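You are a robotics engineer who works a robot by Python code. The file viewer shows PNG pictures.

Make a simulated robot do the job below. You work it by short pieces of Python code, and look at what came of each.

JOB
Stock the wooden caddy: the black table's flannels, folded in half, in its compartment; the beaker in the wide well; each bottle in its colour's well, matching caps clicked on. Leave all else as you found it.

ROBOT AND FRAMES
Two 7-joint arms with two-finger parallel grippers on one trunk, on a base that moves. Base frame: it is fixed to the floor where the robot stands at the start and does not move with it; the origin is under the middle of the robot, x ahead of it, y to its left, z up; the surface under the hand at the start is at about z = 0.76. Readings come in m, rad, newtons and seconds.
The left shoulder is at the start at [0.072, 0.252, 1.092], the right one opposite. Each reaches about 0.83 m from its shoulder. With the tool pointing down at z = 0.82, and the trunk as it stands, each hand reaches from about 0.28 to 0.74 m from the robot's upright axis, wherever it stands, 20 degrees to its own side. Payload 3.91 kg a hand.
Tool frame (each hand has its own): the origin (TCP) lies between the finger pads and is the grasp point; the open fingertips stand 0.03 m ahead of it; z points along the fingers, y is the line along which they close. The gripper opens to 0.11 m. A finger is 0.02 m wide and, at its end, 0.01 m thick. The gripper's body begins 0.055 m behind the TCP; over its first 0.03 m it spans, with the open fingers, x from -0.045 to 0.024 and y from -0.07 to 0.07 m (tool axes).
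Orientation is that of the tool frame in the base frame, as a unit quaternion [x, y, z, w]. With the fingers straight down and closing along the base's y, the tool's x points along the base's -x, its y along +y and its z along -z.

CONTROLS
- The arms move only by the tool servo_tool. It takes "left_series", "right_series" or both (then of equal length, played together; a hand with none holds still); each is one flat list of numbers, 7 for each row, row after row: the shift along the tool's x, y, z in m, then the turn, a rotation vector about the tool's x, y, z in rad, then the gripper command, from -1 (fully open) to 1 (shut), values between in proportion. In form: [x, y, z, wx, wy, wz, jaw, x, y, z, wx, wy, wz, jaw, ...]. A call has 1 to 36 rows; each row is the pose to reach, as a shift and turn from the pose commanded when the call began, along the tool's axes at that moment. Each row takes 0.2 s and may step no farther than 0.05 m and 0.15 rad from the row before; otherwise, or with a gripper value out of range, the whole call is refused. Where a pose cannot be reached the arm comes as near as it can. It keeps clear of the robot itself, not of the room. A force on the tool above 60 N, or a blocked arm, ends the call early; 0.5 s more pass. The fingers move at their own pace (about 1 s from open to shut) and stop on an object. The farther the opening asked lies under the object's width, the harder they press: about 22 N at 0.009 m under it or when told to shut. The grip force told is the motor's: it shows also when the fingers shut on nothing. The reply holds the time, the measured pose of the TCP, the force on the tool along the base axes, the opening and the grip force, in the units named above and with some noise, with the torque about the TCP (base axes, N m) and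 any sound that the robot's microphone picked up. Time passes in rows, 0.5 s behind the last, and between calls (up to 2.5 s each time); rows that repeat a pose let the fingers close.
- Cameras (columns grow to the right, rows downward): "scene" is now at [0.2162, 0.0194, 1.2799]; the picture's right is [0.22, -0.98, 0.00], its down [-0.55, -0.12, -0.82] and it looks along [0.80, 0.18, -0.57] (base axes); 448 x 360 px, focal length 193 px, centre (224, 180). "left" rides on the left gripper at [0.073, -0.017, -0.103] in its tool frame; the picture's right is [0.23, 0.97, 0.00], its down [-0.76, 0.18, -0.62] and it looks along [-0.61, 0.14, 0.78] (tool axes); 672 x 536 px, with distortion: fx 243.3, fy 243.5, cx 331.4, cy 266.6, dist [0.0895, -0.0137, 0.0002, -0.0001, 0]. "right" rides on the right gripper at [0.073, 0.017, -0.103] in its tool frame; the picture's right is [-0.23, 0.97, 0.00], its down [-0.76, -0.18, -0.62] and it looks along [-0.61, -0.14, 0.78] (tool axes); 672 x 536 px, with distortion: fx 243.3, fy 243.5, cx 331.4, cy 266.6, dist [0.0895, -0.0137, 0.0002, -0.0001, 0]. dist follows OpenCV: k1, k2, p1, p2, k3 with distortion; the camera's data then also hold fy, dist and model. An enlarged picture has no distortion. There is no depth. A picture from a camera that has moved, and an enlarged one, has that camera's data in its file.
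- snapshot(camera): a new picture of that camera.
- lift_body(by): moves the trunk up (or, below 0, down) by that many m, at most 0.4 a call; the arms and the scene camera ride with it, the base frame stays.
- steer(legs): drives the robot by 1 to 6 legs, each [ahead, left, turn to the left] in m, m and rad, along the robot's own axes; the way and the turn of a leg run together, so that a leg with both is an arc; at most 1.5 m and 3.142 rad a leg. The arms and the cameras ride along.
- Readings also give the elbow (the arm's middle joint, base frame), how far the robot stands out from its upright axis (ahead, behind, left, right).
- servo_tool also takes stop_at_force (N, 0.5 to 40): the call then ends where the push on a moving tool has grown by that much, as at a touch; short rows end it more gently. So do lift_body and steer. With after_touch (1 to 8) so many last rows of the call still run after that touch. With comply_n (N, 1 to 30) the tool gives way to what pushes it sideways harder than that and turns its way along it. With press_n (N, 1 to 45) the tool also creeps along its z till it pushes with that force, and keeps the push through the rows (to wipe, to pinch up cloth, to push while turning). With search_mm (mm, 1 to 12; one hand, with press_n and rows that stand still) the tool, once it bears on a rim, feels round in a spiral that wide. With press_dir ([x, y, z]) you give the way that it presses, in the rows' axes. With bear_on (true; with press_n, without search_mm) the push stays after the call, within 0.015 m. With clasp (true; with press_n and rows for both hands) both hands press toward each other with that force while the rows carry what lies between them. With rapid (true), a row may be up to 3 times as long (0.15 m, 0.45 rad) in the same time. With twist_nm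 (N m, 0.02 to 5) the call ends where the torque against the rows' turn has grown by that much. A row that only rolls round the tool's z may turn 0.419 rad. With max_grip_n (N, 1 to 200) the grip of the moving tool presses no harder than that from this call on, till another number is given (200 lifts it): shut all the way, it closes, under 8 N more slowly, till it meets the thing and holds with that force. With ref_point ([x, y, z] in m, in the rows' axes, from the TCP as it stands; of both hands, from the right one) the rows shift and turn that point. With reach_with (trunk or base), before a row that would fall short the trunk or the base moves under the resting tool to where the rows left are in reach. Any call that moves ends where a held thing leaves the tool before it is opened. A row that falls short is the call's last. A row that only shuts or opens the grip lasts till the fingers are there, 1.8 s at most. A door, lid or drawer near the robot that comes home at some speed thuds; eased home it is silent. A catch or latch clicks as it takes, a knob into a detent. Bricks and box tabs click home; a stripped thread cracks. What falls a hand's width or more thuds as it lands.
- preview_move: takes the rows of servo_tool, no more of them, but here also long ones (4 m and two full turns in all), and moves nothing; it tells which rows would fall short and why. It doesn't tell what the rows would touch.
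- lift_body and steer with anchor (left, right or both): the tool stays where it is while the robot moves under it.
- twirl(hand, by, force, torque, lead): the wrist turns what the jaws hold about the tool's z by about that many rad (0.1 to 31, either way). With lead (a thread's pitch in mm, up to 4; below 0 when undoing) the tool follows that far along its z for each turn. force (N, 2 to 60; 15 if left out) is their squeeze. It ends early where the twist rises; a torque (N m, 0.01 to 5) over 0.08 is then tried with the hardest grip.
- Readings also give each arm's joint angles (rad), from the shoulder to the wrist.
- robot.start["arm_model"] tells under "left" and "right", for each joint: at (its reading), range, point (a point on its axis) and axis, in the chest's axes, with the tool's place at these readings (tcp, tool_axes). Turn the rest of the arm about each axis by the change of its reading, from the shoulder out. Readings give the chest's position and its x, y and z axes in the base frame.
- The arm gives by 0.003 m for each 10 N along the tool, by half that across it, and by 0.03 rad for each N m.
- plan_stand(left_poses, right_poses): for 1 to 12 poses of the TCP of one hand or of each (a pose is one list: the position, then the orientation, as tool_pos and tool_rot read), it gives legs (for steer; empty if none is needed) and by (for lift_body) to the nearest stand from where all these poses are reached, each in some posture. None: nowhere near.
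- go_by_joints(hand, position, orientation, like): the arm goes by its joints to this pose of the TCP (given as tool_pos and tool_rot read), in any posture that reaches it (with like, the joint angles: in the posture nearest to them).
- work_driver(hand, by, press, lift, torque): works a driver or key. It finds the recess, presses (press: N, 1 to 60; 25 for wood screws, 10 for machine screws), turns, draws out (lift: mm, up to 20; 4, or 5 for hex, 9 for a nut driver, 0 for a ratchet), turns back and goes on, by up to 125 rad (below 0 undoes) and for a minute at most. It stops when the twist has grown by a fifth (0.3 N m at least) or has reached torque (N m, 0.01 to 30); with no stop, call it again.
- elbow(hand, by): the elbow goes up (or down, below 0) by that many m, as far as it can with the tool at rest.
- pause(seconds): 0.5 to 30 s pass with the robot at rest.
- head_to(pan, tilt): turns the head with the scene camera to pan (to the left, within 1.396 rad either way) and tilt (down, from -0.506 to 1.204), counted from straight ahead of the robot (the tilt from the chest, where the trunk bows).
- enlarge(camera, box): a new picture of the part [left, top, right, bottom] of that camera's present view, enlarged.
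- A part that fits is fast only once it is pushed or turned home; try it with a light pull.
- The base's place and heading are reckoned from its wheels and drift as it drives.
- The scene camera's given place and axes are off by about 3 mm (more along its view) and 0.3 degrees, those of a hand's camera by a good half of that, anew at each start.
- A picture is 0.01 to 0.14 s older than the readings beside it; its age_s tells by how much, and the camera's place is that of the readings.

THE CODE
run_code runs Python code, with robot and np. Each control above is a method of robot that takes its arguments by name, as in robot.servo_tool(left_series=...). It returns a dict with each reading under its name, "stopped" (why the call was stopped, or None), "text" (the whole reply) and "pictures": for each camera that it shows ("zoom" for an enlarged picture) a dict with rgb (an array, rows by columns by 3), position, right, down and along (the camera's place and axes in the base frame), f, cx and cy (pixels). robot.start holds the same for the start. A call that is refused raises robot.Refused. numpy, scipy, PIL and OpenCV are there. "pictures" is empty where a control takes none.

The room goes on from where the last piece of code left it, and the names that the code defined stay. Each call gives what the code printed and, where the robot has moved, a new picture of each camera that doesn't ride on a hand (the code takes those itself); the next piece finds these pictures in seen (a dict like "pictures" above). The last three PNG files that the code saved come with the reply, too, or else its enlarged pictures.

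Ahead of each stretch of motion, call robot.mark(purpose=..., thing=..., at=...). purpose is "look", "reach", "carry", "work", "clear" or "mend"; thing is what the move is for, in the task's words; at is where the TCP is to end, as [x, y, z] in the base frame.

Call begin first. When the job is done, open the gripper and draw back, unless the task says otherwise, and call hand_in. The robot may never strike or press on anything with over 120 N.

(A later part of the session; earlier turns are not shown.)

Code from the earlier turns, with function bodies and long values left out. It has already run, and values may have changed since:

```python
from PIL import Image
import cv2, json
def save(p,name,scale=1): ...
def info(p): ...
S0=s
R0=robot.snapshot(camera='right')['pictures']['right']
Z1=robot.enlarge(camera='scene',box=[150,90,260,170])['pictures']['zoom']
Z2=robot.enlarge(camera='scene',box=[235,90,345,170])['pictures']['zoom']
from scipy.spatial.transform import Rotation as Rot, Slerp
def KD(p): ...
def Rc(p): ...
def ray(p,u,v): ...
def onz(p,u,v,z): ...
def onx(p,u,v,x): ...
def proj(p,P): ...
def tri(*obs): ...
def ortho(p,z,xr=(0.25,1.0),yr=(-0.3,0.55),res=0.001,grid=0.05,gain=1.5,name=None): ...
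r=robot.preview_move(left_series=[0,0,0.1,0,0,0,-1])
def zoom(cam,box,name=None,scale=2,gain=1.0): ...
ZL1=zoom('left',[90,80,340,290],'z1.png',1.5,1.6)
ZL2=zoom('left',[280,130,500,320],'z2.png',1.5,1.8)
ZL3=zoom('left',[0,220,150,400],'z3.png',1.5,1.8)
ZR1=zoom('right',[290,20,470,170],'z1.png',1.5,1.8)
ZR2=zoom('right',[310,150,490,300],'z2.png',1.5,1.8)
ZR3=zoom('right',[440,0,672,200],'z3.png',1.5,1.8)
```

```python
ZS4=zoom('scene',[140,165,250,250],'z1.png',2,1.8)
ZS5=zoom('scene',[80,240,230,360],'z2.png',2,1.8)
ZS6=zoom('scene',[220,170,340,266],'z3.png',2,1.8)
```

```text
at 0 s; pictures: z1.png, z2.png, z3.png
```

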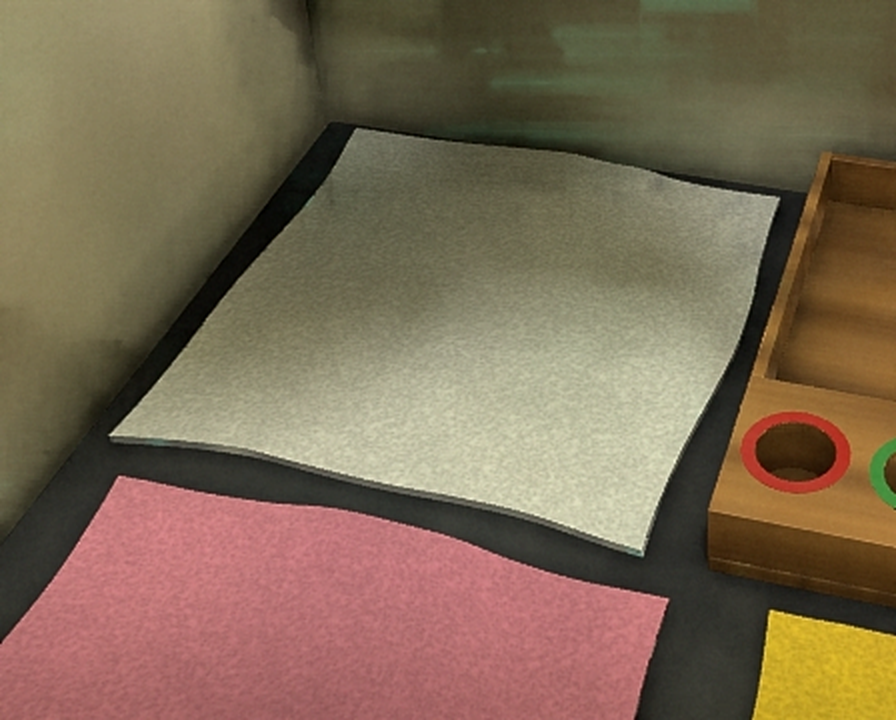

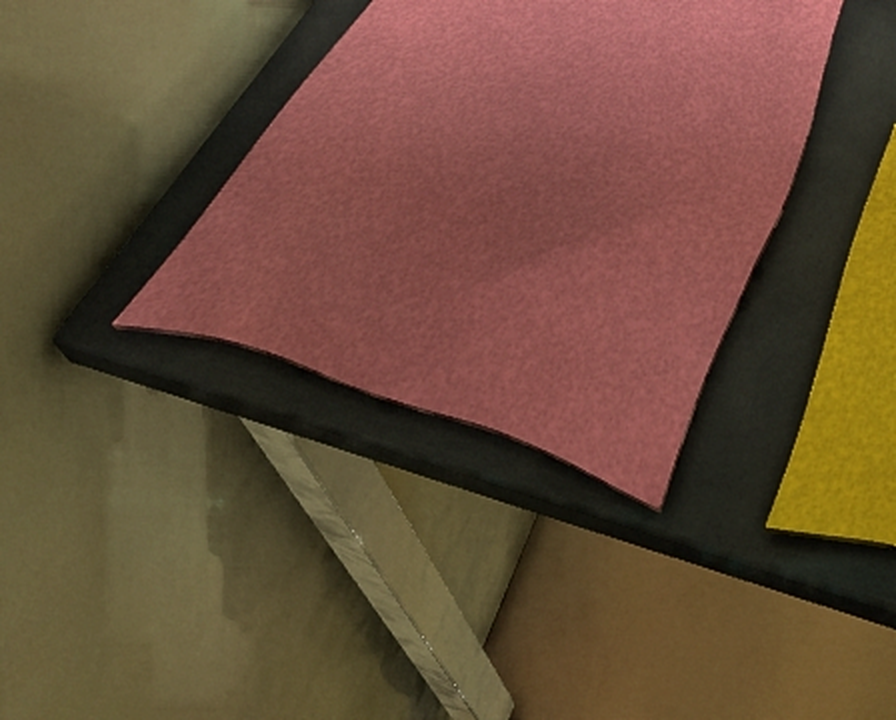

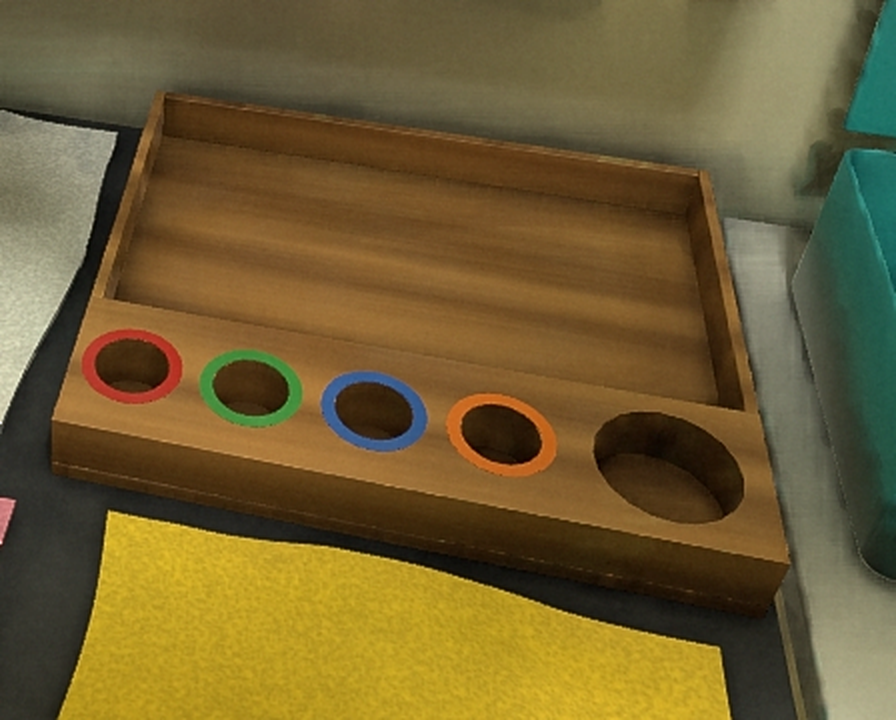

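```python
from scipy.optimize import least_squares
def o_(p,u,v,s,cam): return (cam,p,(u+0.5)/s-0.5,(v+0.5)/s-0.5)
S=lambda p,u,v,s=2:o_(p,u,v,s,0); L=lambda p,u,v,s=1.5:o_(p,u,v,s,1); R=lambda p,u,v,s=1.5:o_(p,u,v,s,2)
OBS={
'c:yFL':[S(ZS6,107,511),L(ZL1,836,215),L(ZL2,151,35)],
'c:yFR':[S(ZS6,720,647),L(ZL1,190,18),R(ZR2,199,297)],
'c:yNL':[S(ZS5,766,527),R(ZR1,932,156),R(ZR3,166,178)],
'c:yNR':[R(ZR1,190,325)],
'c:pFR':[S(ZS4,668,599),L(ZL2,255,53),L(ZL1,932,233),R(ZR2,822,180),R(ZR3,183,713)],
'c:pFL':[S(ZS4,119,476),L(ZL2,811,226),R(ZR3,656,631)],
'c:pNR':[S(ZS5,660,509),R(ZR3,263,141)],
'c:pNL':[S(ZS5,112,324)],
'c:gNR':[S(ZS4,643,550),L(ZL2,282,120),L(ZL1,956,294),R(ZR2,853,214),R(ZR3,207,742)],
'c:gNL':[S(ZS4,109,435),L(ZL2,816,280),R(ZR3,674,663)],
'c:gFL':[S(ZS4,355,128),L(ZL2,562,672)],
'c:gFR':[S(ZS4,780,197),S(ZS6,117,131),L(ZL2,147,581),L(ZL1,832,719),R(ZR2,789,631)],
'k:red':[S(ZS6,132.5,366),L(ZL1,808,372.5)],
'k:green':[S(ZS6,251,388),L(ZL1,682,339)],
'k:blue':[S(ZS6,374,411),L(ZL1,551,305),R(ZR2,516.5,386.5)],
'k:orange':[S(ZS6,501.5,434.5),L(ZL1,413.5,269),R(ZR2,404,406.5)],
'k:wide':[S(ZS6,669,466),L(ZL1,232.5,220),R(ZR2,266,429)],
'k:NL':[S(ZS6,53,419),L(ZL1,893,296),S(ZS4,709,511)],
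'k:NR':[S(ZS6,790,565),L(ZL1,91,76),R(ZR2,168,372)],
'k:FL':[S(ZS6,157,92),L(ZL1,790,750),R(ZR2,769,677)],
'k:FR':[S(ZS6,709,171),R(ZR2,248,751)],
'k:inNL':[S(ZS6,115,299),L(ZL1,839,470)],
'k:inNR':[S(ZS6,744,411),L(ZL1,156,301),R(ZR2,208,509)],
'f:FL':[S(ZS6,164,137),L(ZL1,784,711),R(ZR2,744,641)],
'f:FR':[S(ZS6,687,214),R(ZR2,253,710)],
't:FL':[S(ZS4,329,122),L(ZL2,585,684)],
't:NL':[S(ZS5,52,340)],
't:NR':[R(ZR1,93,327)],
'x:shelf':[S(Z2,423,287,1),L(ZL3,28,275)],
}
def adj(p,x):
    q=dict(p); M=Rot.from_rotvec(x[3:6]).as_matrix()@Rc(p)
    q['position']=np.array(p['position'])+x[:3]; q['right'],q['down'],q['along']=M.T
    return q
names=list(OBS); groups=['c','k','f','t','x']
z0=dict(c=0.764,k=0.80,f=0.766,t=0.76,x=1.014)
x0=np.r_[np.zeros(18),[z0[g] for g in groups],np.concatenate([onz(OBS[n][0][1],*OBS[n][0][2:],z0[n[0]])[:2] for n in names])]
def resid(x,show=False):
    r=[]
    for i,n in enumerate(names):
        P=np.r_[x[23+2*i:25+2*i],x[18+groups.index(n[0])]]
        e=[]
        for c,p,u,v in OBS[n]:
            d=(proj(adj(p,x[6*c:6*c+6]),P)[0]-[u,v]); r+=list(d/0.8); e.append(np.round(d,1))
        if show: print(n,P,*e)
    for c in range(3):
        r+=list(x[6*c:6*c+3]/0.003)+list(x[6*c+3:6*c+6]/np.radians(0.35))
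    r.append((x[18]-x[21]-0.003)/0.001)
    return np.array(r)
sol=least_squares(resid,x0,x_scale=0.001); resid(sol.x,True); print(sol.x[:18].reshape(3,6)); XC=sol.x[:18].reshape(3,6)
PT={n:np.r_[sol.x[23+2*i:25+2*i],sol.x[18+groups.index(n[0])]] for i,n in enumerate(names)}
```

```text
c:yFL [0.6185 0.0785 0.7635] [0.8 0.4] [0.2 0.3] [ 0.4 -0.1]
c:yFR [ 0.607  -0.1713  0.7635] [ 0.6 -0.4] [ 0.3 -0.3] [0.3 0. ]
c:yNL [0.3665 0.0936 0.7635] [-0.5 -0.1] [-0.1  0.1] [-0.2 -0.1]
c:yNR [ 0.3547 -0.1566  0.7635] [ 0. -0.]
c:pFR [0.6158 0.1196 0.7635] [ 0.4 -0.3] [0.4 0.4] [-0.1 -0.1] [ 0.3 -0.5] [-0.7 -0.1]
c:pFL [0.6278 0.3706 0.7635] [-0.7 -0. ] [-0.5  0. ] [-0.1 -0.1]
c:pNR [0.3634 0.1337 0.7635] [ 0.2 -0.1] [ 0.1 -0.1]
c:pNL [0.375  0.385  0.7635] [ 0. -0.]
c:gNR [0.6374 0.1355 0.7635] [0.1 0.3] [-0.2 -0.5] [-0.1 -0.6] [0.8 1.3] [0.2 0.1]
c:gNL [0.6494 0.3866 0.7635] [0.3 0.1] [0.2 0.1] [0. 0.]
c:gFL [0.9021 0.3724 0.7635] [0.2 0.2] [0.2 0.1]
c:gFR [0.8896 0.1216 0.7635] [-0.2  0.2] [0.2 0.8] [0.2 0.7] [ 0.3 -0.4] [-0.4  0.2]
k:red [0.6756 0.0783 0.7954] [0.3 0.2] [0.2 0.1]
k:green [0.6737 0.0241 0.7954] [0.5 0.3] [0.3 0.2]
k:blue [ 0.6722 -0.0298  0.7954] [ 0.4 -0. ] [0.3 0.4] [-0.2 -0.5]
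k:orange [ 0.6706 -0.084   0.7954] [0.4 0. ] [0.3 0.5] [-0.3 -0.7]
k:wide [ 0.6677 -0.1517  0.7954] [-0.1  0.3] [0.1 0.4] [-0.4 -0.4]
k:NL [0.6364 0.1076 0.7954] [-0.3  0.6] [-0.3  0.3] [-0.1  0.1]
k:NR [ 0.6274 -0.1917  0.7954] [-0.3 -0.9] [-0.3 -1. ] [0.5 0.9]
k:FL [0.8922 0.0997 0.7954] [ 0.1 -0.5] [-0.4 -0. ] [ 0.3 -0.3]
k:FR [ 0.8819 -0.1996  0.7954] [0.  0.3] [0.1 0.2]
k:inNL [0.7173 0.0971 0.7954] [-3.3 -0.6] [-2.4 -0.3]
k:inNR [ 0.7075 -0.1887  0.7954] [ 0.6 -0.1] [0.3 0.1] [ 0.1 -0.2]
f:FL [0.8834 0.0931 0.7715] [ 0.1 -1.4] [ 0.6 -0.4] [-0.6 -0.3]
f:FR [ 0.8721 -0.193   0.7715] [0.1 0.7] [0.3 0.5]
t:FL [0.9105 0.392  0.7602] [ 0.6 -0.5] [ 0.5 -0.3]
t:NL [0.365  0.4074 0.7602] [ 0. -0.]
t:NR [ 0.3475 -0.1902  0.7602] [ 0. -0.]
x:shelf [ 0.7744 -0.1944  1.0134] [-0.3  0.5] [-0.1  0.2]
[[-0.0019  0.0017 -0.0005  0.002   0.0061  0.0001]
 [ 0.0002 -0.0012  0.0021 -0.0042 -0.0009 -0.0012]
 [ 0.0017 -0.0005 -0.0016 -0.0045 -0.0026  0.0018]]
at 0 s; pictures: none, as the robot has not moved
```

```python
def A(p,c): return adj(p,XC[c])
print('floor/wall',onz(A(ZR3,2),207/1.5,130/1.5,0),onz(A(ZR3,2),212/1.5,5/1.5,0),onz(A(ZS5,0),537/2,517/2,0),onz(A(ZS5,0),485/2,645/2,0))
print('leg foot',onz(A(S0,0),497/3,1075/3,0))
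for u,v in ((241,420),(293,433),(374,461),(513,705),(450,718)): print(onx(A(ZS5,0),u/2,v/2,0.39))
def quat(M): return Rot.from_matrix(M).as_quat()
def frame(z,y):
    z=np.array(z,float);z/=np.linalg.norm(z); y=np.array(y,float); y=y-z*(y@z); y/=np.linalg.norm(y); return np.array([np.cross(y,z),y,z]).T
def pose(p,M): return [float(v) for v in list(p)+list(quat(M))]
th=np.radians(50)
Mt=frame([np.sin(th),0,-np.cos(th)],[0,1,0]); Md=frame([0,0,-1],[0,1,0])
print(robot.plan_stand(left_poses=[pose([0.86,0.05,0.90],Mt)],right_poses=[pose([0.86,-0.15,0.90],Mt)]))
print(robot.plan_stand(left_poses=[pose([0.74,0.05,0.80],Md)],right_poses=[pose([0.74,-0.15,0.80],Md)]))
print(robot.plan_stand(right_poses=[pose([0.77,0.17,0.79],Md)]))
print(robot.plan_stand(right_poses=[pose([0.50,0.17,0.79],Md)]))
Mh=frame([1,0,-0.3],[0,1,0])
print(robot.plan_stand(right_poses=[pose([0.87,0.0,1.08],Mh)]))
```

```text
floor/wall [0.382 0.419 0.   ] [0.2925 0.4153 0.    ] [0.5526 0.4098 0.    ] [0.4569 0.4125 0.    ]
leg foot [0.423  0.3704 0.    ]
[0.39   0.3788 0.635 ]
[0.39   0.3489 0.6371]
[0.39   0.3066 0.6295]
[0.39   0.3112 0.218 ]
[0.39   0.383  0.1137]
{'stopped': None, 'text': 'legs: [[0.15, 0.075, 0.0]]\nby: -0.2', 'legs': [[0.15, 0.075, 0.0]], 'by': -0.2, 'pictures': {}}
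{'stopped': None, 'text': 'legs: [[0.15, 0.075, 0.0]]\nby: -0.2', 'legs': [[0.15, 0.075, 0.0]], 'by': -0.2, 'pictures': {}}
{'stopped': None, 'text': 'legs: [[0.15, 0.075, 0.0], [0.0, 0.0, 0.524]]\nby: -0.1', 'legs': [[0.15, 0.075, 0.0], [0.0, 0.0, 0.524]], 'by': -0.1, 'pictures': {}}
{'stopped': None, 'text': 'legs: [[0.075, 0.075, 0.0]]\nby: 0.0', 'legs': [[0.075, 0.075, 0.0]], 'by': 0.0, 'pictures': {}}
{'stopped': None, 'text': 'legs: [[0.15, 0.075, 0.0]]\nby: 0.0', 'legs': [[0.15, 0.075, 0.0]], 'by': 0.0, 'pictures': {}}
at 0 s; pictures: scene
```

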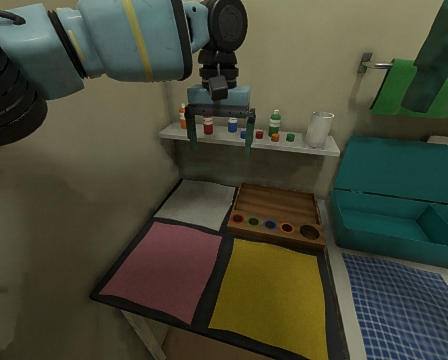

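```python
robot.mark(purpose='look',thing="floor under the black table",at=[0.593,0.115,1.112])
r=robot.head_to(pan=0.0,tilt=1.2)
print(r['text']); S1=r['pictures'].get('scene') or robot.snapshot(camera='scene')['pictures']['scene']
Image.fromarray(np.clip(S1['rgb']*1.8,0,255).astype(np.uint8)).resize((1120,900),Image.LANCZOS).save('scene.png'); print(info(S1))
```

```text
time: 1.0
left_tool_pos: [0.593, 0.1154, 1.1118]
left_tool_rot: [-0.003, 1.0, 0.004, -0.003]
left_wrist_force: [-0.1, 0.1, 0.2]
left_torque: [-0.01, -0.02, 0.0]
left_width: 0.11
left_finger_force: 0.0
left_joint angles: [2.625, 0.262, -1.85, 1.087, 2.077, -1.703, 0.791]
left_elbow: [0.361, 0.3101, 1.2491]
right_tool_pos: [0.4013, -0.152, 1.2682]
right_tool_rot: [0.0, 1.0, 0.003, -0.004]
right_wrist_force: [0.0, 0.0, -0.1]
right_torque: [0.01, 0.0, 0.0]
right_width: 0.11
right_finger_force: 0.1
right_joint angles: [2.897, 0.531, -1.513, 1.531, -0.834, 2.011, -1.946]
right_elbow: [0.282, -0.3951, 1.309]
trunk travel left (down, up): [-0.356, 0.158]
robot x, y, heading: [-0.002, -0.0018, -0.0]
stands out: [0.64, 0.3, 0.39, 0.46]
chest position: [0.0549, 0.0, 1.1019]
chest axes: [[0.863, 0.0, -0.5052], [0.0, 1.0, 0.0], [0.5052, 0.0, 0.863]]
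head pan, tilt: [0.22, 0.604]
cut short: leg 1
{'position': array([0.2162, 0.0194, 1.2799]), 'right': array([ 0.219 , -0.9757,  0.    ]), 'down': array([-0.5541, -0.1243, -0.8231]), 'along': array([ 0.8032,  0.1802, -0.5678]), 'f': 193.0, 'cx': 224.0, 'cy': 180.0, 'age_s': 0.045}
at 1 s; pictures: scene, scene.png
```

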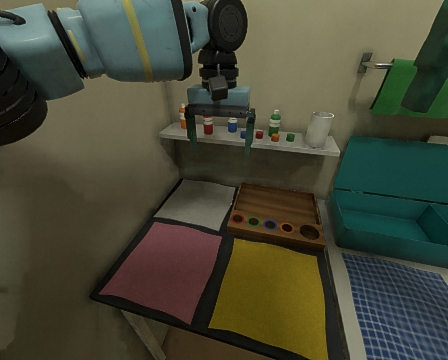

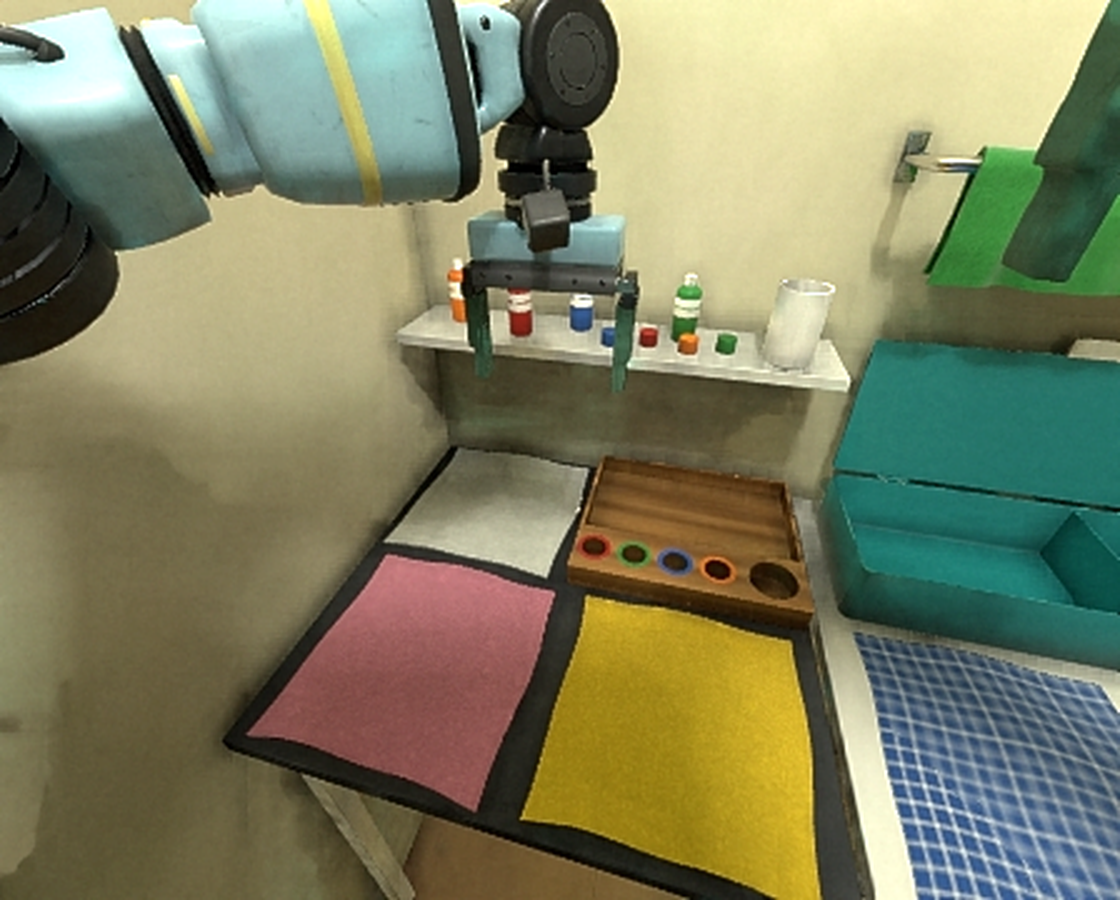

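```python
print({k:v for k,v in r.items() if k in('stopped','cut short')})
AM=robot.start['arm_model']
def chest(r): 
    M=np.array(r['chest axes']); U,_,Vt=np.linalg.svd(M); return np.array(r['chest position']),U@Vt
def fk_chest(h,q):
    m=AM[h]; T=np.eye(4); pts=[]; axs=[]
    for i in range(7):
        a=np.array(m['axis'][i]);a=a/np.linalg.norm(a); p=np.array(m['point'][i])
        pts.append(T[:3,:3]@p+T[:3,3]); axs.append(T[:3,:3]@a)
        Rm=Rot.from_rotvec(a*(q[i]-m['at'][i])).as_matrix(); Ti=np.eye(4);Ti[:3,:3]=Rm;Ti[:3,3]=p-Rm@p
        T=T@Ti
    return T[:3,:3]@np.array(m['tcp'])+T[:3,3], T[:3,:3]@np.array(m['tool_axes']).T, np.array(pts),np.array(axs)
cp,cM=chest(robot.start)
for h in('left','right'):
    p,M,pts,axs=fk_chest(h,robot.start[h+'_joint angles'])
    for C in (cM,cM.T):
        print(h,cp+C@p,quat(C@M),cp+C@pts[3])
    print(fk_chest(h,np.zeros(7)))
```

```text
{'stopped': None, 'cut short': 'leg 1'}
left [0.3095 0.1157 1.5759] [-0.0039  0.8643  0.0009  0.5029] [0.0761 0.3103 1.441 ]
left [0.5929 0.1157 1.112 ] [-0.0029  1.      0.0028 -0.0027] [0.361  0.3103 1.2494]
(array([ 0.02  ,  0.2519, -0.83  ]), array([[-1.    ,  0.0001, -0.0001],
       [ 0.0001,  1.    , -0.0001],
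       [ 0.0001, -0.0001, -1.    ]]), array([[ 0.02  ,  0.182 ,  0.    ],
       [ 0.02  ,  0.252 ,  0.    ],
       [ 0.02  ,  0.252 , -0.0999],
       [ 0.05  ,  0.252 , -0.3328],
       [ 0.02  ,  0.2519, -0.4312],
       [ 0.02  ,  0.252 , -0.64  ],
       [ 0.02  ,  0.252 , -0.695 ]]), array([[ 0.    , -1.    ,  0.    ],
       [ 1.    ,  0.    ,  0.    ],
       [ 0.    ,  0.0001,  1.    ],
       [-0.0001, -1.    ,  0.0001],
       [ 0.0001,  0.0001,  1.    ],
       [-0.0001, -1.    ,  0.0001],
       [ 0.0001,  0.0001,  1.    ]]))
right [ 0.0796 -0.152   1.4851] [-0.0009  0.8655  0.0017  0.5009] [-0.0144 -0.3947  1.4014]
right [ 0.4011 -0.152   1.2679] [ 0.0001  1.      0.002  -0.0049] [ 0.2821 -0.3947  1.309 ]
(array([ 0.0199, -0.2518, -0.83  ]), array([[-1.    , -0.    , -0.0002],
       [ 0.    ,  1.    ,  0.0001],
       [ 0.0002,  0.0001, -1.    ]]), array([[ 0.02  , -0.182 ,  0.    ],
       [ 0.02  , -0.252 ,  0.    ],
       [ 0.02  , -0.2519, -0.0999],
       [ 0.0499, -0.2519, -0.3327],
       [ 0.0199, -0.2519, -0.4311],
       [ 0.0199, -0.2518, -0.64  ],
       [ 0.02  , -0.2518, -0.695 ]]), array([[ 0.    , -1.    ,  0.    ],
       [-1.    ,  0.    ,  0.    ],
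       [-0.0001,  0.0001, -1.    ],
       [-0.    , -1.    , -0.0001],
       [-0.    ,  0.0001, -1.    ],
       [-0.    , -1.    , -0.0001],
       [-0.0002,  0.0001, -1.    ]]))
at 1 s; pictures: none, as the robot has not moved
```

```python
ortho(A(R0,2),0.0,xr=(-0.4,0.9),yr=(-1.2,0.6),res=0.002,grid=0.1,gain=2.5,name='o1.png')
ortho(A(R0,2),0.25,xr=(-0.4,0.9),yr=(-1.2,0.6),res=0.002,grid=0.1,gain=2.5,name='o2.png')
Zt=zoom('right',[270,60,350,160],'z1.png',1.5,2.0)
```

```text
at 1 s; pictures: o1.png, o2.png, z1.png
```

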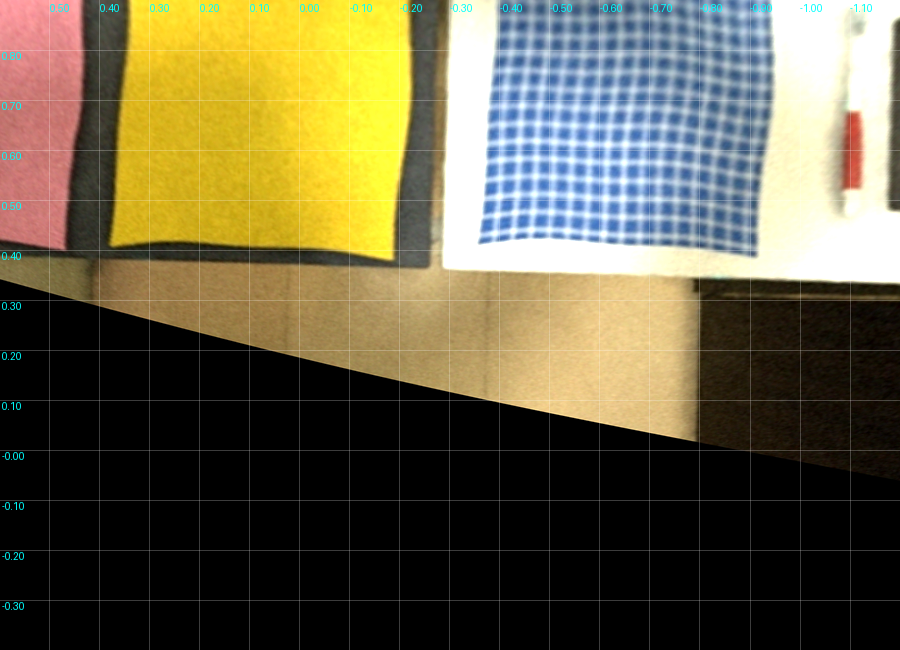

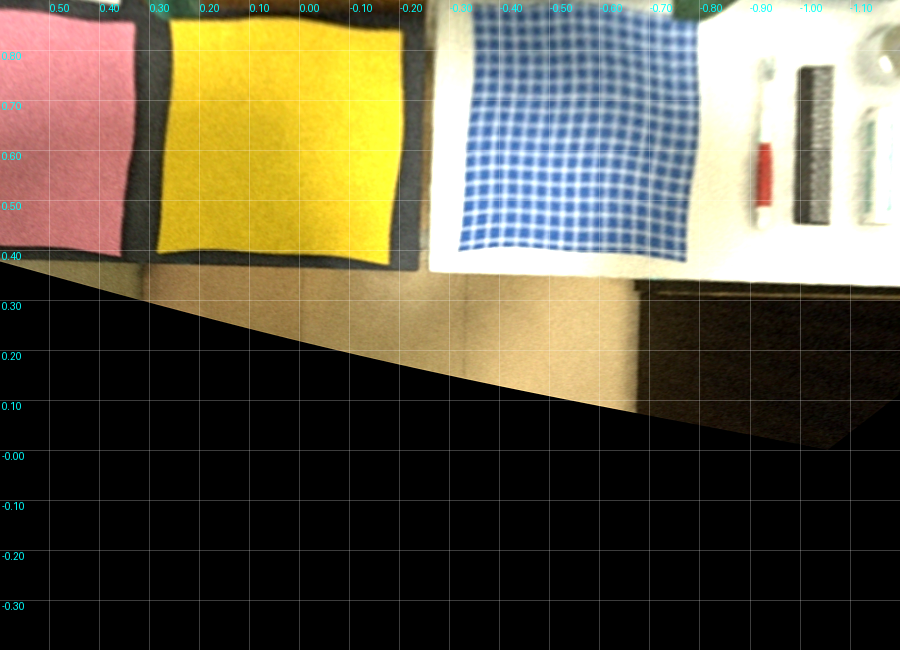

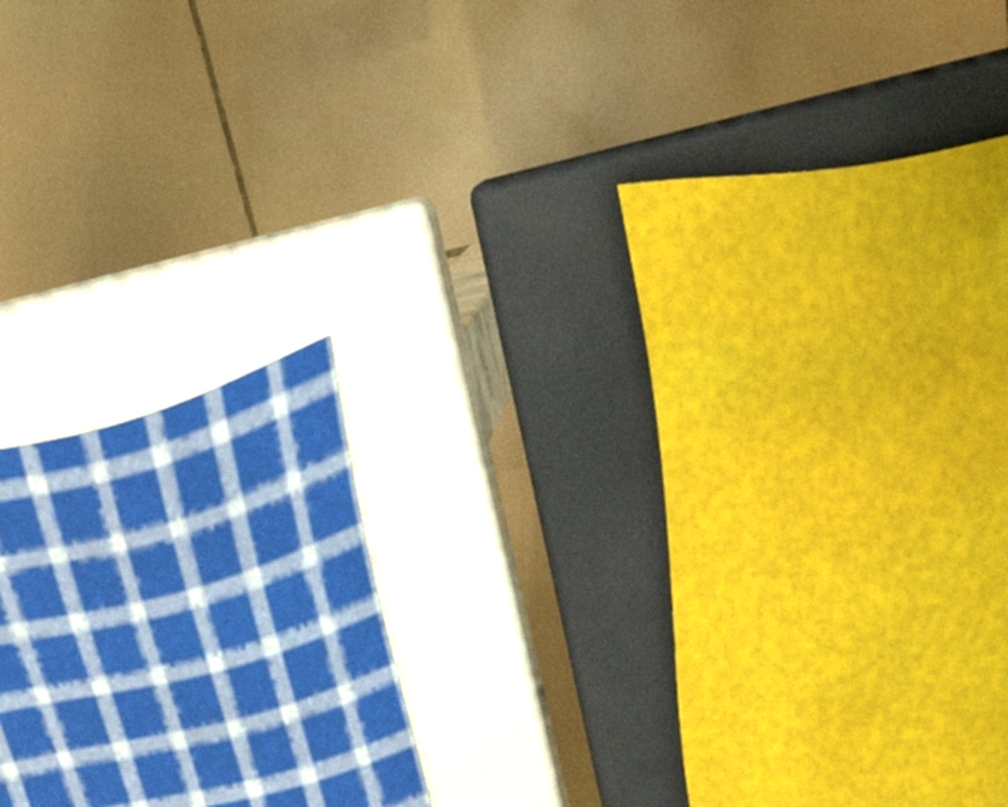

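```python
LIM=np.array(AM['left']['range'])
C0=cM.T.copy(); cp0=cp.copy()
def rodr(a,t):
    K=np.array([[0,-a[2],a[1]],[a[2],0,-a[0]],[-a[1],a[0],0]]); return np.eye(3)+np.sin(t)*K+(1-np.cos(t))*K@K
_Z={h:fk_chest(h,np.zeros(7)) for h in('left','right')}
def fk(h,q,ch):
    c,C=ch; p0,M0,pts0,ax0=_Z[h]; Rm=C.copy(); t=c.copy(); pts=[];axs=[]
    for i in range(7):
        P=Rm@pts0[i]+t; pts.append(P); axs.append(Rm@ax0[i])
        Rm=Rm@rodr(ax0[i],q[i]); t=P-Rm@pts0[i]
    return Rm@p0+t,Rm@M0,np.array(pts),np.array(axs)
def jac(p,pts,axs): return np.vstack([np.cross(axs,p-pts).T,axs.T])
def rv(M): return cv2.Rodrigues(M)[0].ravel()
def ik(h,p,M,ch,q0,iters=60,bias=0.0):
    q=np.array(q0,float); mid=LIM.mean(1); half=(LIM[:,1]-LIM[:,0])/2
    for it in range(iters):
        pp,MM,pts,axs=fk(h,q,ch); e=np.r_[p-pp,0.3*rv(M@MM.T)]
        if np.linalg.norm(e)<2e-4 and (bias==0 or it>3): break
        J=jac(pp,pts,axs); J[3:]*=0.3
        w=np.ones(7)
        for _ in range(3):
            Jw=J*w; dq=w*(Jw.T@np.linalg.solve(Jw@Jw.T+2e-4*np.eye(6),e))
            bad=((q+dq>LIM[:,1]-0.03)&(dq>0))|((q+dq<LIM[:,0]+0.03)&(dq<0))
            if not (bad&(w>0.5)).any(): break
            w[bad]=0.02
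        if bias and it<3:
            N=np.eye(7)-np.linalg.pinv(J)@J; dq+=-bias*N@(((q-mid)/half)**5)
        n=np.abs(dq).max()
        if n>0.3: dq*=0.3/n
        q=np.clip(q+dq,LIM[:,0]+0.03,LIM[:,1]-0.03)
    pp,MM,pts,axs=fk(h,q,ch)
    return q,np.linalg.norm(np.r_[p-pp,0.3*rv(M@MM.T)]),pts
YAW=-0.031
Rz=lambda a:Rot.from_rotvec([0,0,a]).as_matrix(); Ry=lambda a:Rot.from_rotvec([0,a,0]).as_matrix(); Rx=lambda a:Rot.from_rotvec([a,0,0]).as_matrix()
def ori(spin=0,tilt=0,yaw=0,roll=0):
    # degrees; spin about the vertical from the default, then lean the fingers forward by tilt, then yaw
    return Rz(YAW+np.radians(yaw))@Ry(-np.radians(tilt))@Rx(np.radians(roll))@Rz(np.radians(spin))@Md
print(ori(-90))
def track(h,way,ch,q0,bias=0.03,show=True):
    q=np.array(q0,float); p,M,_,_=fk(h,q,ch)
    for (p1,M1) in way:
        p1=np.array(p1,float); w=rv(M1@M.T); n=int(max(np.linalg.norm(p1-p)/0.03,np.linalg.norm(w)/0.1))+1; emax=0; ymax=-9; zmin=9
        for k in range(1,n+1):
            q,e,pts=ik(h,p+(p1-p)*k/n,Rot.from_rotvec(w*k/n).as_matrix()@M,ch,q,bias=bias); emax=max(emax,e); ymax=max(ymax,pts[3,1]); zmin=min(zmin,pts[3,2])
        p,M=p1,M1
        if show: print(h,p1,'err %.3f'%emax,np.round(q,2),'elbow',np.round(pts[3],2),'ymax %.2f'%ymax)
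    return q
for b in ([0.15,0,0],[0.15,-0.06,0]):
    ch=(cp0+np.array(b),C0); print('base',b)
    track('left',[([0.49,0.06,0.79],ori(-90)),([0.52,0.05,0.96],ori(-90,10)),([0.70,0.05,0.92],ori(-90,35)),([0.845,0.05,0.805],ori(-90,40)),([0.68,0.1,0.90],ori(-90,10)),([0.68,0.25,0.79],ori(-90)),([0.42,0.25,0.79],ori(-90))],ch,robot.start['left_joint angles'])
    track('right',[([0.49,-0.14,0.79],ori(-90)),([0.52,-0.15,0.96],ori(-90,10)),([0.70,-0.15,0.92],ori(-90,35)),([0.845,-0.15,0.805],ori(-90,40)),([0.68,-0.1,0.90],ori(-90,10)),([0.5,0.15,0.79],ori(-90))],ch,robot.start['right_joint angles'])
```

```text
[[ 0.031   0.9995  0.    ]
 [ 0.9995 -0.031   0.    ]
 [ 0.      0.     -1.    ]]
base [0.15, 0, 0]
left [0.49 0.06 0.79] err 0.000 [ 2.09  0.38 -1.94  2.19  1.34 -1.27  0.25] elbow [0.54 0.35 1.08] ymax 0.38
left [0.52 0.05 0.96] err 0.000 [ 2.39  0.4  -1.65  2.23  1.63 -1.48  0.22] elbow [0.53 0.36 1.18] ymax 0.36
left [0.7  0.05 0.92] err 0.000 [ 2.27  0.39 -1.82  1.91  1.04 -1.33  0.04] elbow [0.54 0.35 1.14] ymax 0.36
left [0.845 0.05  0.805] err 0.000 [ 1.99  0.2  -1.85  1.23  0.85 -0.97 -0.22] elbow [0.55 0.29 1.05] ymax 0.35
left [0.68 0.1  0.9 ] err 0.000 [ 2.17  0.5  -1.67  1.78  1.45 -1.44 -0.31] elbow [0.53 0.39 1.11] ymax 0.39
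left [0.68 0.25 0.79] err 0.000 [ 1.98  0.79 -1.74  1.68  1.45 -1.33 -0.69] elbow [0.47 0.47 1.06] ymax 0.47
left [0.42 0.25 0.79] err 0.033 [ 1.98  1.11 -1.98  2.48  1.16 -1.32 -0.16] elbow [0.39 0.54 1.06] ymax 0.54
right [ 0.49 -0.14  0.79] err 0.000 [ 2.15  0.63 -2.04  2.32 -1.85  1.22  0.19] elbow [ 0.51 -0.43  1.09] ymax -0.41
right [ 0.52 -0.15  0.96] err 0.000 [ 2.47  0.74 -1.74  2.4  -1.5   1.45  0.1 ] elbow [ 0.47 -0.46  1.18] ymax -0.43
right [ 0.7  -0.15  0.92] err 0.000 [ 2.29  0.67 -1.84  2.05 -2.13  1.3  -0.03] elbow [ 0.5  -0.43  1.14] ymax -0.43
right [ 0.845 -0.15   0.805] err 0.000 [ 2.01  0.44 -1.87  1.39 -2.32  0.94 -0.21] elbow [ 0.53 -0.37  1.06] ymax -0.37
right [ 0.68 -0.1   0.9 ] err 0.000 [ 2.2   0.49 -1.71  1.77 -1.67  1.42 -0.24] elbow [ 0.53 -0.38  1.12] ymax -0.37
right [0.5  0.15 0.79] err 0.000 [ 1.95 -0.22 -1.78  1.54 -1.71  1.39  0.25] elbow [ 0.54 -0.15  1.04] ymax -0.15
base [0.15, -0.06, 0]
left [0.49 0.06 0.79] err 0.000 [ 2.08  0.58 -1.96  2.29  1.29 -1.28  0.15] elbow [0.51 0.35 1.08] ymax 0.36
left [0.52 0.05 0.96] err 0.000 [ 2.39  0.61 -1.66  2.34  1.63 -1.48  0.12] elbow [0.5  0.36 1.17] ymax 0.36
left [0.7  0.05 0.92] err 0.000 [ 2.25  0.57 -1.79  2.01  1.   -1.32 -0.05] elbow [0.52 0.35 1.13] ymax 0.36
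left [0.845 0.05  0.805] err 0.000 [ 1.97  0.37 -1.81  1.34  0.81 -0.96 -0.27] elbow [0.54 0.28 1.04] ymax 0.34
left [0.68 0.1  0.9 ] err 0.000 [ 2.17  0.66 -1.67  1.85  1.44 -1.43 -0.4 ] elbow [0.5  0.37 1.11] ymax 0.37
left [0.68 0.25 0.79] err 0.000 [ 1.97  0.91 -1.73  1.67  1.46 -1.32 -0.83] elbow [0.45 0.44 1.06] ymax 0.44
left [0.42 0.25 0.79] err 0.027 [ 1.94  1.4  -1.93  2.48  1.17 -1.3  -0.45] elbow [0.3  0.51 1.07] ymax 0.51
right [ 0.49 -0.14  0.79] err 0.000 [ 2.19  0.4  -2.05  2.23 -1.79  1.17  0.31] elbow [ 0.54 -0.42  1.11] ymax -0.42
right [ 0.52 -0.15  0.96] err 0.000 [ 2.49  0.52 -1.75  2.3  -1.48  1.4   0.22] elbow [ 0.5  -0.45  1.2 ] ymax -0.42
right [ 0.7  -0.15  0.92] err 0.000 [ 2.34  0.47 -1.9   1.97 -2.09  1.29  0.09] elbow [ 0.53 -0.44  1.16] ymax -0.44
right [ 0.845 -0.15   0.805] err 0.000 [ 2.05  0.27 -1.94  1.3  -2.27  0.95 -0.13] elbow [ 0.55 -0.37  1.06] ymax -0.37
right [ 0.68 -0.1   0.9 ] err 0.000 [ 2.21  0.32 -1.73  1.67 -1.65  1.41 -0.18] elbow [ 0.55 -0.39  1.12] ymax -0.38
right [0.5  0.15 0.79] err 0.004 [ 1.72 -0.37 -1.57  1.29 -1.95  1.6   0.12] elbow [ 0.5  -0.16  0.98] ymax -0.16
at 1 s; pictures: none, as the robot has not moved
```

```python
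def wrap(a): return (a+np.pi)%(2*np.pi)-np.pi
L1a,L1b=0.3328,0.03; L2a=0.64-0.3328
def ik_all(h,p,M,ch,phi):
    # phi: 0 = elbow down, +90 deg = elbow outward, 180 = up
    c,C=ch; sg=1 if h=='left' else -1
    w=C.T@(np.array(p)-0.19*M[:,2]-c); s=np.array([0.02,sg*0.252,0]); d=w-s; D=np.linalg.norm(d)
    a=np.hypot(L1a,L1b); b=np.hypot(L2a,L1b)
    if D>=a+b-1e-4 or D<0.15: return []
    q4=np.pi-np.arccos((a*a+b*b-D*D)/(2*a*b))+0*np.arctan2(L1b,L1a)
    q4=q4+np.arctan2(L1b,L1a)+np.arctan2(L1b,L2a)
    n=d/D; dn=C.T@np.array([0,0,-1.]); u=dn-n*(dn@n); u/=np.linalg.norm(u); v=np.cross(n,u)*sg
    t=(a*a-b*b+D*D)/(2*D); e=t*n+np.sqrt(max(a*a-t*t,0))*(np.cos(phi)*u+np.sin(phi)*v)
    ax=_Z[h][3].round()
    e0=np.array([L1b,0,-L1a]); w0=e0+rodr(ax[3],q4)@np.array([-L1b,0,-L2a])
    def fr(x,y): x=x/np.linalg.norm(x); z=np.cross(x,y); z/=np.linalg.norm(z); return np.array([x,np.cross(z,x),z]).T
    R3=fr(d,e)@fr(w0,e0).T
    y_,x_,z_=Rot.from_matrix(R3).as_euler('YXZ')
    out=[]
    for (yy,xx,zz) in ((y_,x_,z_),(wrap(y_+np.pi),wrap(np.pi-x_),wrap(z_+np.pi))):
        q=[yy*ax[0][1],xx*ax[1][0],zz*ax[2][2],q4]
        Rw=(R3@rodr(ax[3],q4)).T@C.T@M@_Z[h][1].round().T
        a_,b_,c_=Rot.from_matrix(Rw).as_euler('ZYZ')
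        for (aa,bb,cc) in ((a_,b_,c_),(wrap(a_+np.pi),-b_,wrap(c_+np.pi))):
            qq=np.array(q+[aa*ax[4][2],bb*ax[5][1],cc*ax[6][2]])
            out.append((qq,c+C@(s+e),np.minimum(qq-LIM[:,0],LIM[:,1]-qq).min()))
    return out
ch=(cp0+np.array([0.15,-0.05,0]),C0)
for qq,e,m in ik_all('left',[0.49,0.06,0.79],ori(-90),ch,2.0)[:2]+ik_all('right',[0.49,-0.14,0.79],ori(-90),ch,2.0)[:0]: print(qq,e,m,fk('left',qq,ch)[0],fk('left',qq,ch)[2][3])
for qq,e,m in ik_all('right',[0.49,-0.14,0.79],ori(-90),ch,2.0)[:2]: print(qq,e,m,fk('right',qq,ch)[0],fk('right',qq,ch)[2][3])
def scan(h,p,M,ch,phis=range(-30,181,15),marg=0.05):
    s=''
    for ph in phis:
        ok=[o for o in ik_all(h,p,M,ch,np.radians(ph)) if o[2]>marg]
        if ok: s+=' %d:(y%.2f z%.2f %s)'%(ph,ok[0][1][1],ok[0][1][2],''.join('+' if o[0][5]>0 else '-' for o in ok))
    print(h,p,s)
KEYL=[([0.49,0.06,0.79],ori(-90)),([0.52,0.05,0.96],ori(-90,10)),([0.70,0.05,0.92],ori(-90,35)),([0.845,0.05,0.805],ori(-90,40)),([0.5,0.16,0.79],ori(-90)),([0.68,0.25,0.79],ori(0,10)),([0.41,0.25,0.79],ori(0,10)),([0.865,0.315,1.09],ori(0,60))]
for b in ([0.15,-0.06,0],[0.13,-0.06,0.13],[0.15,-0.16,0]):
    ch=(cp0+np.array(b),C0); print('base',b)
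    for p,M in KEYL: scan('left',p,M,ch)
```

```text
[ 2.2957  0.4472 -2.1788  2.2782  1.3556 -1.0619  0.2308] [0.5303 0.3237 1.1353] 0.23504814777241823 [0.49 0.06 0.79] [0.5303 0.3237 1.1353]
[ 2.2957  0.4472 -2.1788  2.2782 -1.786   1.0619 -2.9108] [0.5303 0.3237 1.1353] 0.09114572507590157 [0.4899 0.0601 0.79  ] [0.5303 0.3237 1.1353]
[ 2.2889  0.3809 -2.158   2.2446  1.3777 -1.0604 -2.8197] [ 0.5379 -0.4025  1.1351] 0.18229449508016282 [ 0.4899 -0.1399  0.79  ] [ 0.5378 -0.4025  1.1351]
[ 2.2889  0.3809 -2.158   2.2446 -1.7639  1.0604  0.3219] [ 0.5379 -0.4025  1.1351] 0.26869787190649985 [ 0.49 -0.14  0.79] [ 0.5378 -0.4025  1.1351]
base [0.15, -0.06, 0]
left [0.49, 0.06, 0.79]  60:(y0.35 z0.90 -) 75:(y0.37 z0.96 -) 90:(y0.36 z1.03 -) 105:(y0.35 z1.09 -) 120:(y0.31 z1.16 -+) 135:(y0.26 z1.21 -+)
left [0.52, 0.05, 0.96]  75:(y0.34 z1.05 -) 90:(y0.36 z1.12 -) 105:(y0.36 z1.20 -) 120:(y0.34 z1.26 -)
left [0.7, 0.05, 0.92]  45:(y0.29 z0.90 -+) 60:(y0.32 z0.96 -+) 75:(y0.35 z1.02 -+) 90:(y0.35 z1.08 -) 105:(y0.34 z1.15 -) 120:(y0.32 z1.21 -) 135:(y0.28 z1.26 -+)
left [0.845, 0.05, 0.805]  -15:(y0.09 z0.85 -) 0:(y0.13 z0.85 -) 15:(y0.17 z0.85 -) 30:(y0.21 z0.87 -) 45:(y0.25 z0.90 -) 60:(y0.27 z0.93 -+) 75:(y0.29 z0.97 -+) 90:(y0.29 z1.02 -+) 105:(y0.28 z1.06 -+) 120:(y0.26 z1.10 -) 135:(y0.23 z1.14 -)
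left [0.5, 0.16, 0.79]  60:(y0.42 z0.89 -+) 75:(y0.45 z0.96 -+) 90:(y0.45 z1.03 -+) 105:(y0.44 z1.09 --) 120:(y0.41 z1.16 --)
left [0.68, 0.25, 0.79]  45:(y0.38 z0.87 -+) 60:(y0.42 z0.92 -+) 75:(y0.44 z0.97 -+) 90:(y0.45 z1.03 -+) 105:(y0.45 z1.09 -+-+) 120:(y0.43 z1.14 -+-+) 135:(y0.39 z1.19 -+)
left [0.41, 0.25, 0.79] 
left [0.865, 0.315, 1.09]  -30:(y0.17 z0.97 -) -15:(y0.22 z0.95 -) 0:(y0.27 z0.95 -) 15:(y0.32 z0.95 -) 30:(y0.36 z0.97 -) 45:(y0.40 z1.00 -+) 60:(y0.43 z1.04 -+) 75:(y0.45 z1.09 -+-+) 90:(y0.45 z1.14 -+-+) 105:(y0.44 z1.19 -+-+) 120:(y0.42 z1.24 -+-+) 135:(y0.39 z1.28 -+)
base [0.13, -0.06, 0.13]
left [0.49, 0.06, 0.79]  -15:(y0.12 z0.90 -) 15:(y0.24 z0.90 -) 30:(y0.29 z0.92 -+) 45:(y0.33 z0.95 -+) 60:(y0.35 z0.99 -+) 75:(y0.36 z1.04 -) 90:(y0.35 z1.09 -) 105:(y0.32 z1.14 -) 120:(y0.29 z1.19 -+)
left [0.52, 0.05, 0.96]  60:(y0.34 z1.04 -) 75:(y0.36 z1.11 -) 90:(y0.36 z1.18 -) 105:(y0.34 z1.25 -) 120:(y0.31 z1.31 -+) 135:(y0.27 z1.37 -+)
left [0.7, 0.05, 0.92]  -15:(y0.08 z0.93 -) 0:(y0.14 z0.92 -) 15:(y0.20 z0.93 -) 30:(y0.25 z0.95 -) 45:(y0.29 z0.99 -) 60:(y0.32 z1.03 -+) 75:(y0.34 z1.09 -+) 90:(y0.34 z1.14 -) 105:(y0.32 z1.20 -) 120:(y0.30 z1.25 -+) 135:(y0.25 z1.30 -+)
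left [0.845, 0.05, 0.805]  -15:(y0.10 z0.98 -) 0:(y0.13 z0.98 -) 15:(y0.16 z0.98 -) 30:(y0.18 z0.99 -) 45:(y0.20 z1.01 -) 60:(y0.22 z1.03 -+) 75:(y0.23 z1.05 -+) 90:(y0.23 z1.08 -+) 105:(y0.22 z1.11 -+) 120:(y0.21 z1.13 -) 135:(y0.19 z1.15 -)
left [0.5, 0.16, 0.79]  -15:(y0.12 z0.89 -) 15:(y0.26 z0.89 -) 30:(y0.32 z0.91 -+) 45:(y0.37 z0.95 -+) 60:(y0.40 z0.99 -+) 75:(y0.43 z1.04 -+) 90:(y0.43 z1.09 -+) 105:(y0.42 z1.14 -) 120:(y0.39 z1.19 --)
left [0.68, 0.25, 0.79]  -30:(y0.12 z0.94 -+) -15:(y0.16 z0.93 -) 0:(y0.21 z0.92 -) 15:(y0.26 z0.93 -) 30:(y0.31 z0.94 -+) 45:(y0.35 z0.97 -+) 60:(y0.38 z1.01 -+) 75:(y0.41 z1.05 -+) 90:(y0.42 z1.09 -+) 105:(y0.41 z1.14 -+) 120:(y0.40 z1.18 -+) 135:(y0.37 z1.21 -+)
left [0.41, 0.25, 0.79]  0:(y0.15 z0.91 -) 15:(y0.23 z0.91 -) 30:(y0.30 z0.93 -) 45:(y0.36 z0.96 -+) 60:(y0.42 z0.99 -+) 75:(y0.47 z1.03 -+) 90:(y0.49 z1.08 -+) 105:(y0.50 z1.12 -+) 120:(y0.49 z1.16 -+) 135:(y0.47 z1.20 -+) 150:(y0.42 z1.22 -)
left [0.865, 0.315, 1.09]  -30:(y0.16 z1.04 -) -15:(y0.21 z1.02 -) 0:(y0.26 z1.01 -) 15:(y0.30 z1.02 -) 30:(y0.35 z1.04 -) 45:(y0.39 z1.07 -+) 60:(y0.42 z1.11 -+) 75:(y0.44 z1.15 -+) 90:(y0.45 z1.20 -+) 105:(y0.44 z1.25 -+-+) 120:(y0.42 z1.30 -+-+) 135:(y0.39 z1.34 -+)
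base [0.15, -0.16, 0]
left [0.49, 0.06, 0.79]  60:(y0.32 z0.89 -+) 75:(y0.35 z0.96 -+) 90:(y0.36 z1.03 -) 105:(y0.34 z1.09 --) 120:(y0.31 z1.16 --)
left [0.52, 0.05, 0.96]  75:(y0.34 z1.05 -) 90:(y0.35 z1.13 --) 105:(y0.35 z1.20 --) 120:(y0.32 z1.27 -) 135:(y0.28 z1.33 -+)
left [0.7, 0.05, 0.92]  30:(y0.20 z0.86 -+) 45:(y0.26 z0.90 -+) 60:(y0.30 z0.95 -+) 75:(y0.32 z1.02 -+) 90:(y0.33 z1.08 -+-+) 105:(y0.32 z1.15 --) 120:(y0.30 z1.21 --)
left [0.845, 0.05, 0.805]  -15:(y0.03 z0.84 -) 0:(y0.08 z0.84 -) 15:(y0.12 z0.84 -) 30:(y0.17 z0.86 -) 45:(y0.21 z0.89 -+) 60:(y0.24 z0.93 -+) 75:(y0.25 z0.97 -+) 90:(y0.26 z1.02 -+) 105:(y0.25 z1.06 -+) 120:(y0.23 z1.11 -) 135:(y0.20 z1.14 -)
left [0.5, 0.16, 0.79]  60:(y0.36 z0.90 -+) 75:(y0.39 z0.96 -+) 90:(y0.41 z1.03 -+) 105:(y0.40 z1.09 -+-+) 120:(y0.38 z1.16 -+) 135:(y0.34 z1.21 -+) 150:(y0.29 z1.25 -+)
left [0.68, 0.25, 0.79]  30:(y0.26 z0.85 -) 45:(y0.31 z0.88 -+) 60:(y0.35 z0.92 -+) 75:(y0.37 z0.97 -+) 90:(y0.38 z1.03 -+) 105:(y0.38 z1.09 -+-+) 120:(y0.37 z1.14 -+-+) 135:(y0.34 z1.18 -+) 150:(y0.30 z1.21 -+)
left [0.41, 0.25, 0.79] 
left [0.865, 0.315, 1.09]  -30:(y0.14 z0.99 -) -15:(y0.18 z0.97 -) 0:(y0.23 z0.97 -+) 15:(y0.27 z0.97 -) 30:(y0.30 z0.99 -) 45:(y0.33 z1.02 -) 60:(y0.36 z1.05 -+) 75:(y0.37 z1.10 -+-+) 90:(y0.37 z1.14 -+-+) 105:(y0.36 z1.19 -+-+) 120:(y0.34 z1.23 -+) 135:(y0.32 z1.26 -)
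at 1 s; pictures: none, as the robot has not moved
```

```python
ST={}
def upd(r,show=True):
    for k,v in r.items():
        if k not in('pictures','text'): ST[k]=v
    if show:
        extra=[l for l in r['text'].split('\n') if not any(l.startswith(s) for s in('time','left_','right_','trunk travel','robot x','stands out','chest','head pan'))]
        print('t',r.get('time'),'stopped',r['stopped'],extra)
        for h in('left','right'):
            if h+'_tool_pos' in r: print(' ',h,r[h+'_tool_pos'],r[h+'_tool_rot'],'F',r[h+'_wrist_force'],'w',r[h+'_width'],r[h+'_finger_force'],'elb',r[h+'_elbow'],'q',r[h+'_joint angles'])
        print('  base',r.get('robot x, y, heading'),'out',r.get('stands out'),'chest',r.get('chest position'),r.get('chest axes',[0])[0])
    return r
def CH():
    c,M=chest(ST); return c,M.T
robot.mark(purpose='reach',thing="yellow flannel",at=[0.49,0.06,0.79])
r=upd(robot.lift_body(by=0.13))
```

```text
t 3.1 stopped None []
  left [0.5948, 0.1154, 1.2396] [-0.001, 1.0, 0.004, -0.006] F [0.3, 0.4, 0.0] w 0.11 0.0 elb [0.3519, 0.259, 1.308] q [2.007, 0.105, -1.168, 0.747, 1.388, -2.011, 0.646]
  right [0.4034, -0.1512, 1.397] [0.001, 1.0, 0.003, -0.005] F [0.3, 0.2, -0.2] w 0.11 0.1 elb [0.255, -0.3802, 1.4411] q [2.553, 0.482, -1.543, 1.408, -0.929, 2.007, -2.056]
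  base [-0.0019, -0.0018, -0.0] out [0.65, 0.28, 0.34, 0.45] chest [0.0086, -0.0001, 1.2376] [0.9701, 0.0, -0.2426]
at 3 s; pictures: scene
```

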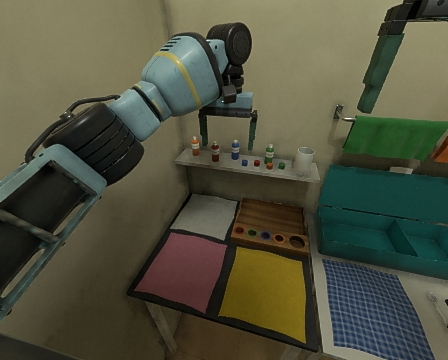

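```python
S2=seen['scene']; print(info(S2))
ZA=zoom('scene',[170,122,245,182],'z1.png',2.2,1.5)
ZB=zoom('scene',[228,128,328,208],'z2.png',2.2,1.5)
ZC=zoom('scene',[120,200,330,360],'z3.png',2.2,1.8)
```

```text
{'position': array([0.1364, 0.0194, 1.4321]), 'right': array([ 0.2189, -0.9757, -0.0002]), 'down': array([-0.5551, -0.1244, -0.8224]), 'along': array([ 0.8024,  0.1801, -0.5689]), 'f': 193.0, 'cx': 224.0, 'cy': 180.0, 'age_s': 0.014}
at 3 s; pictures: z1.png, z2.png, z3.png
```

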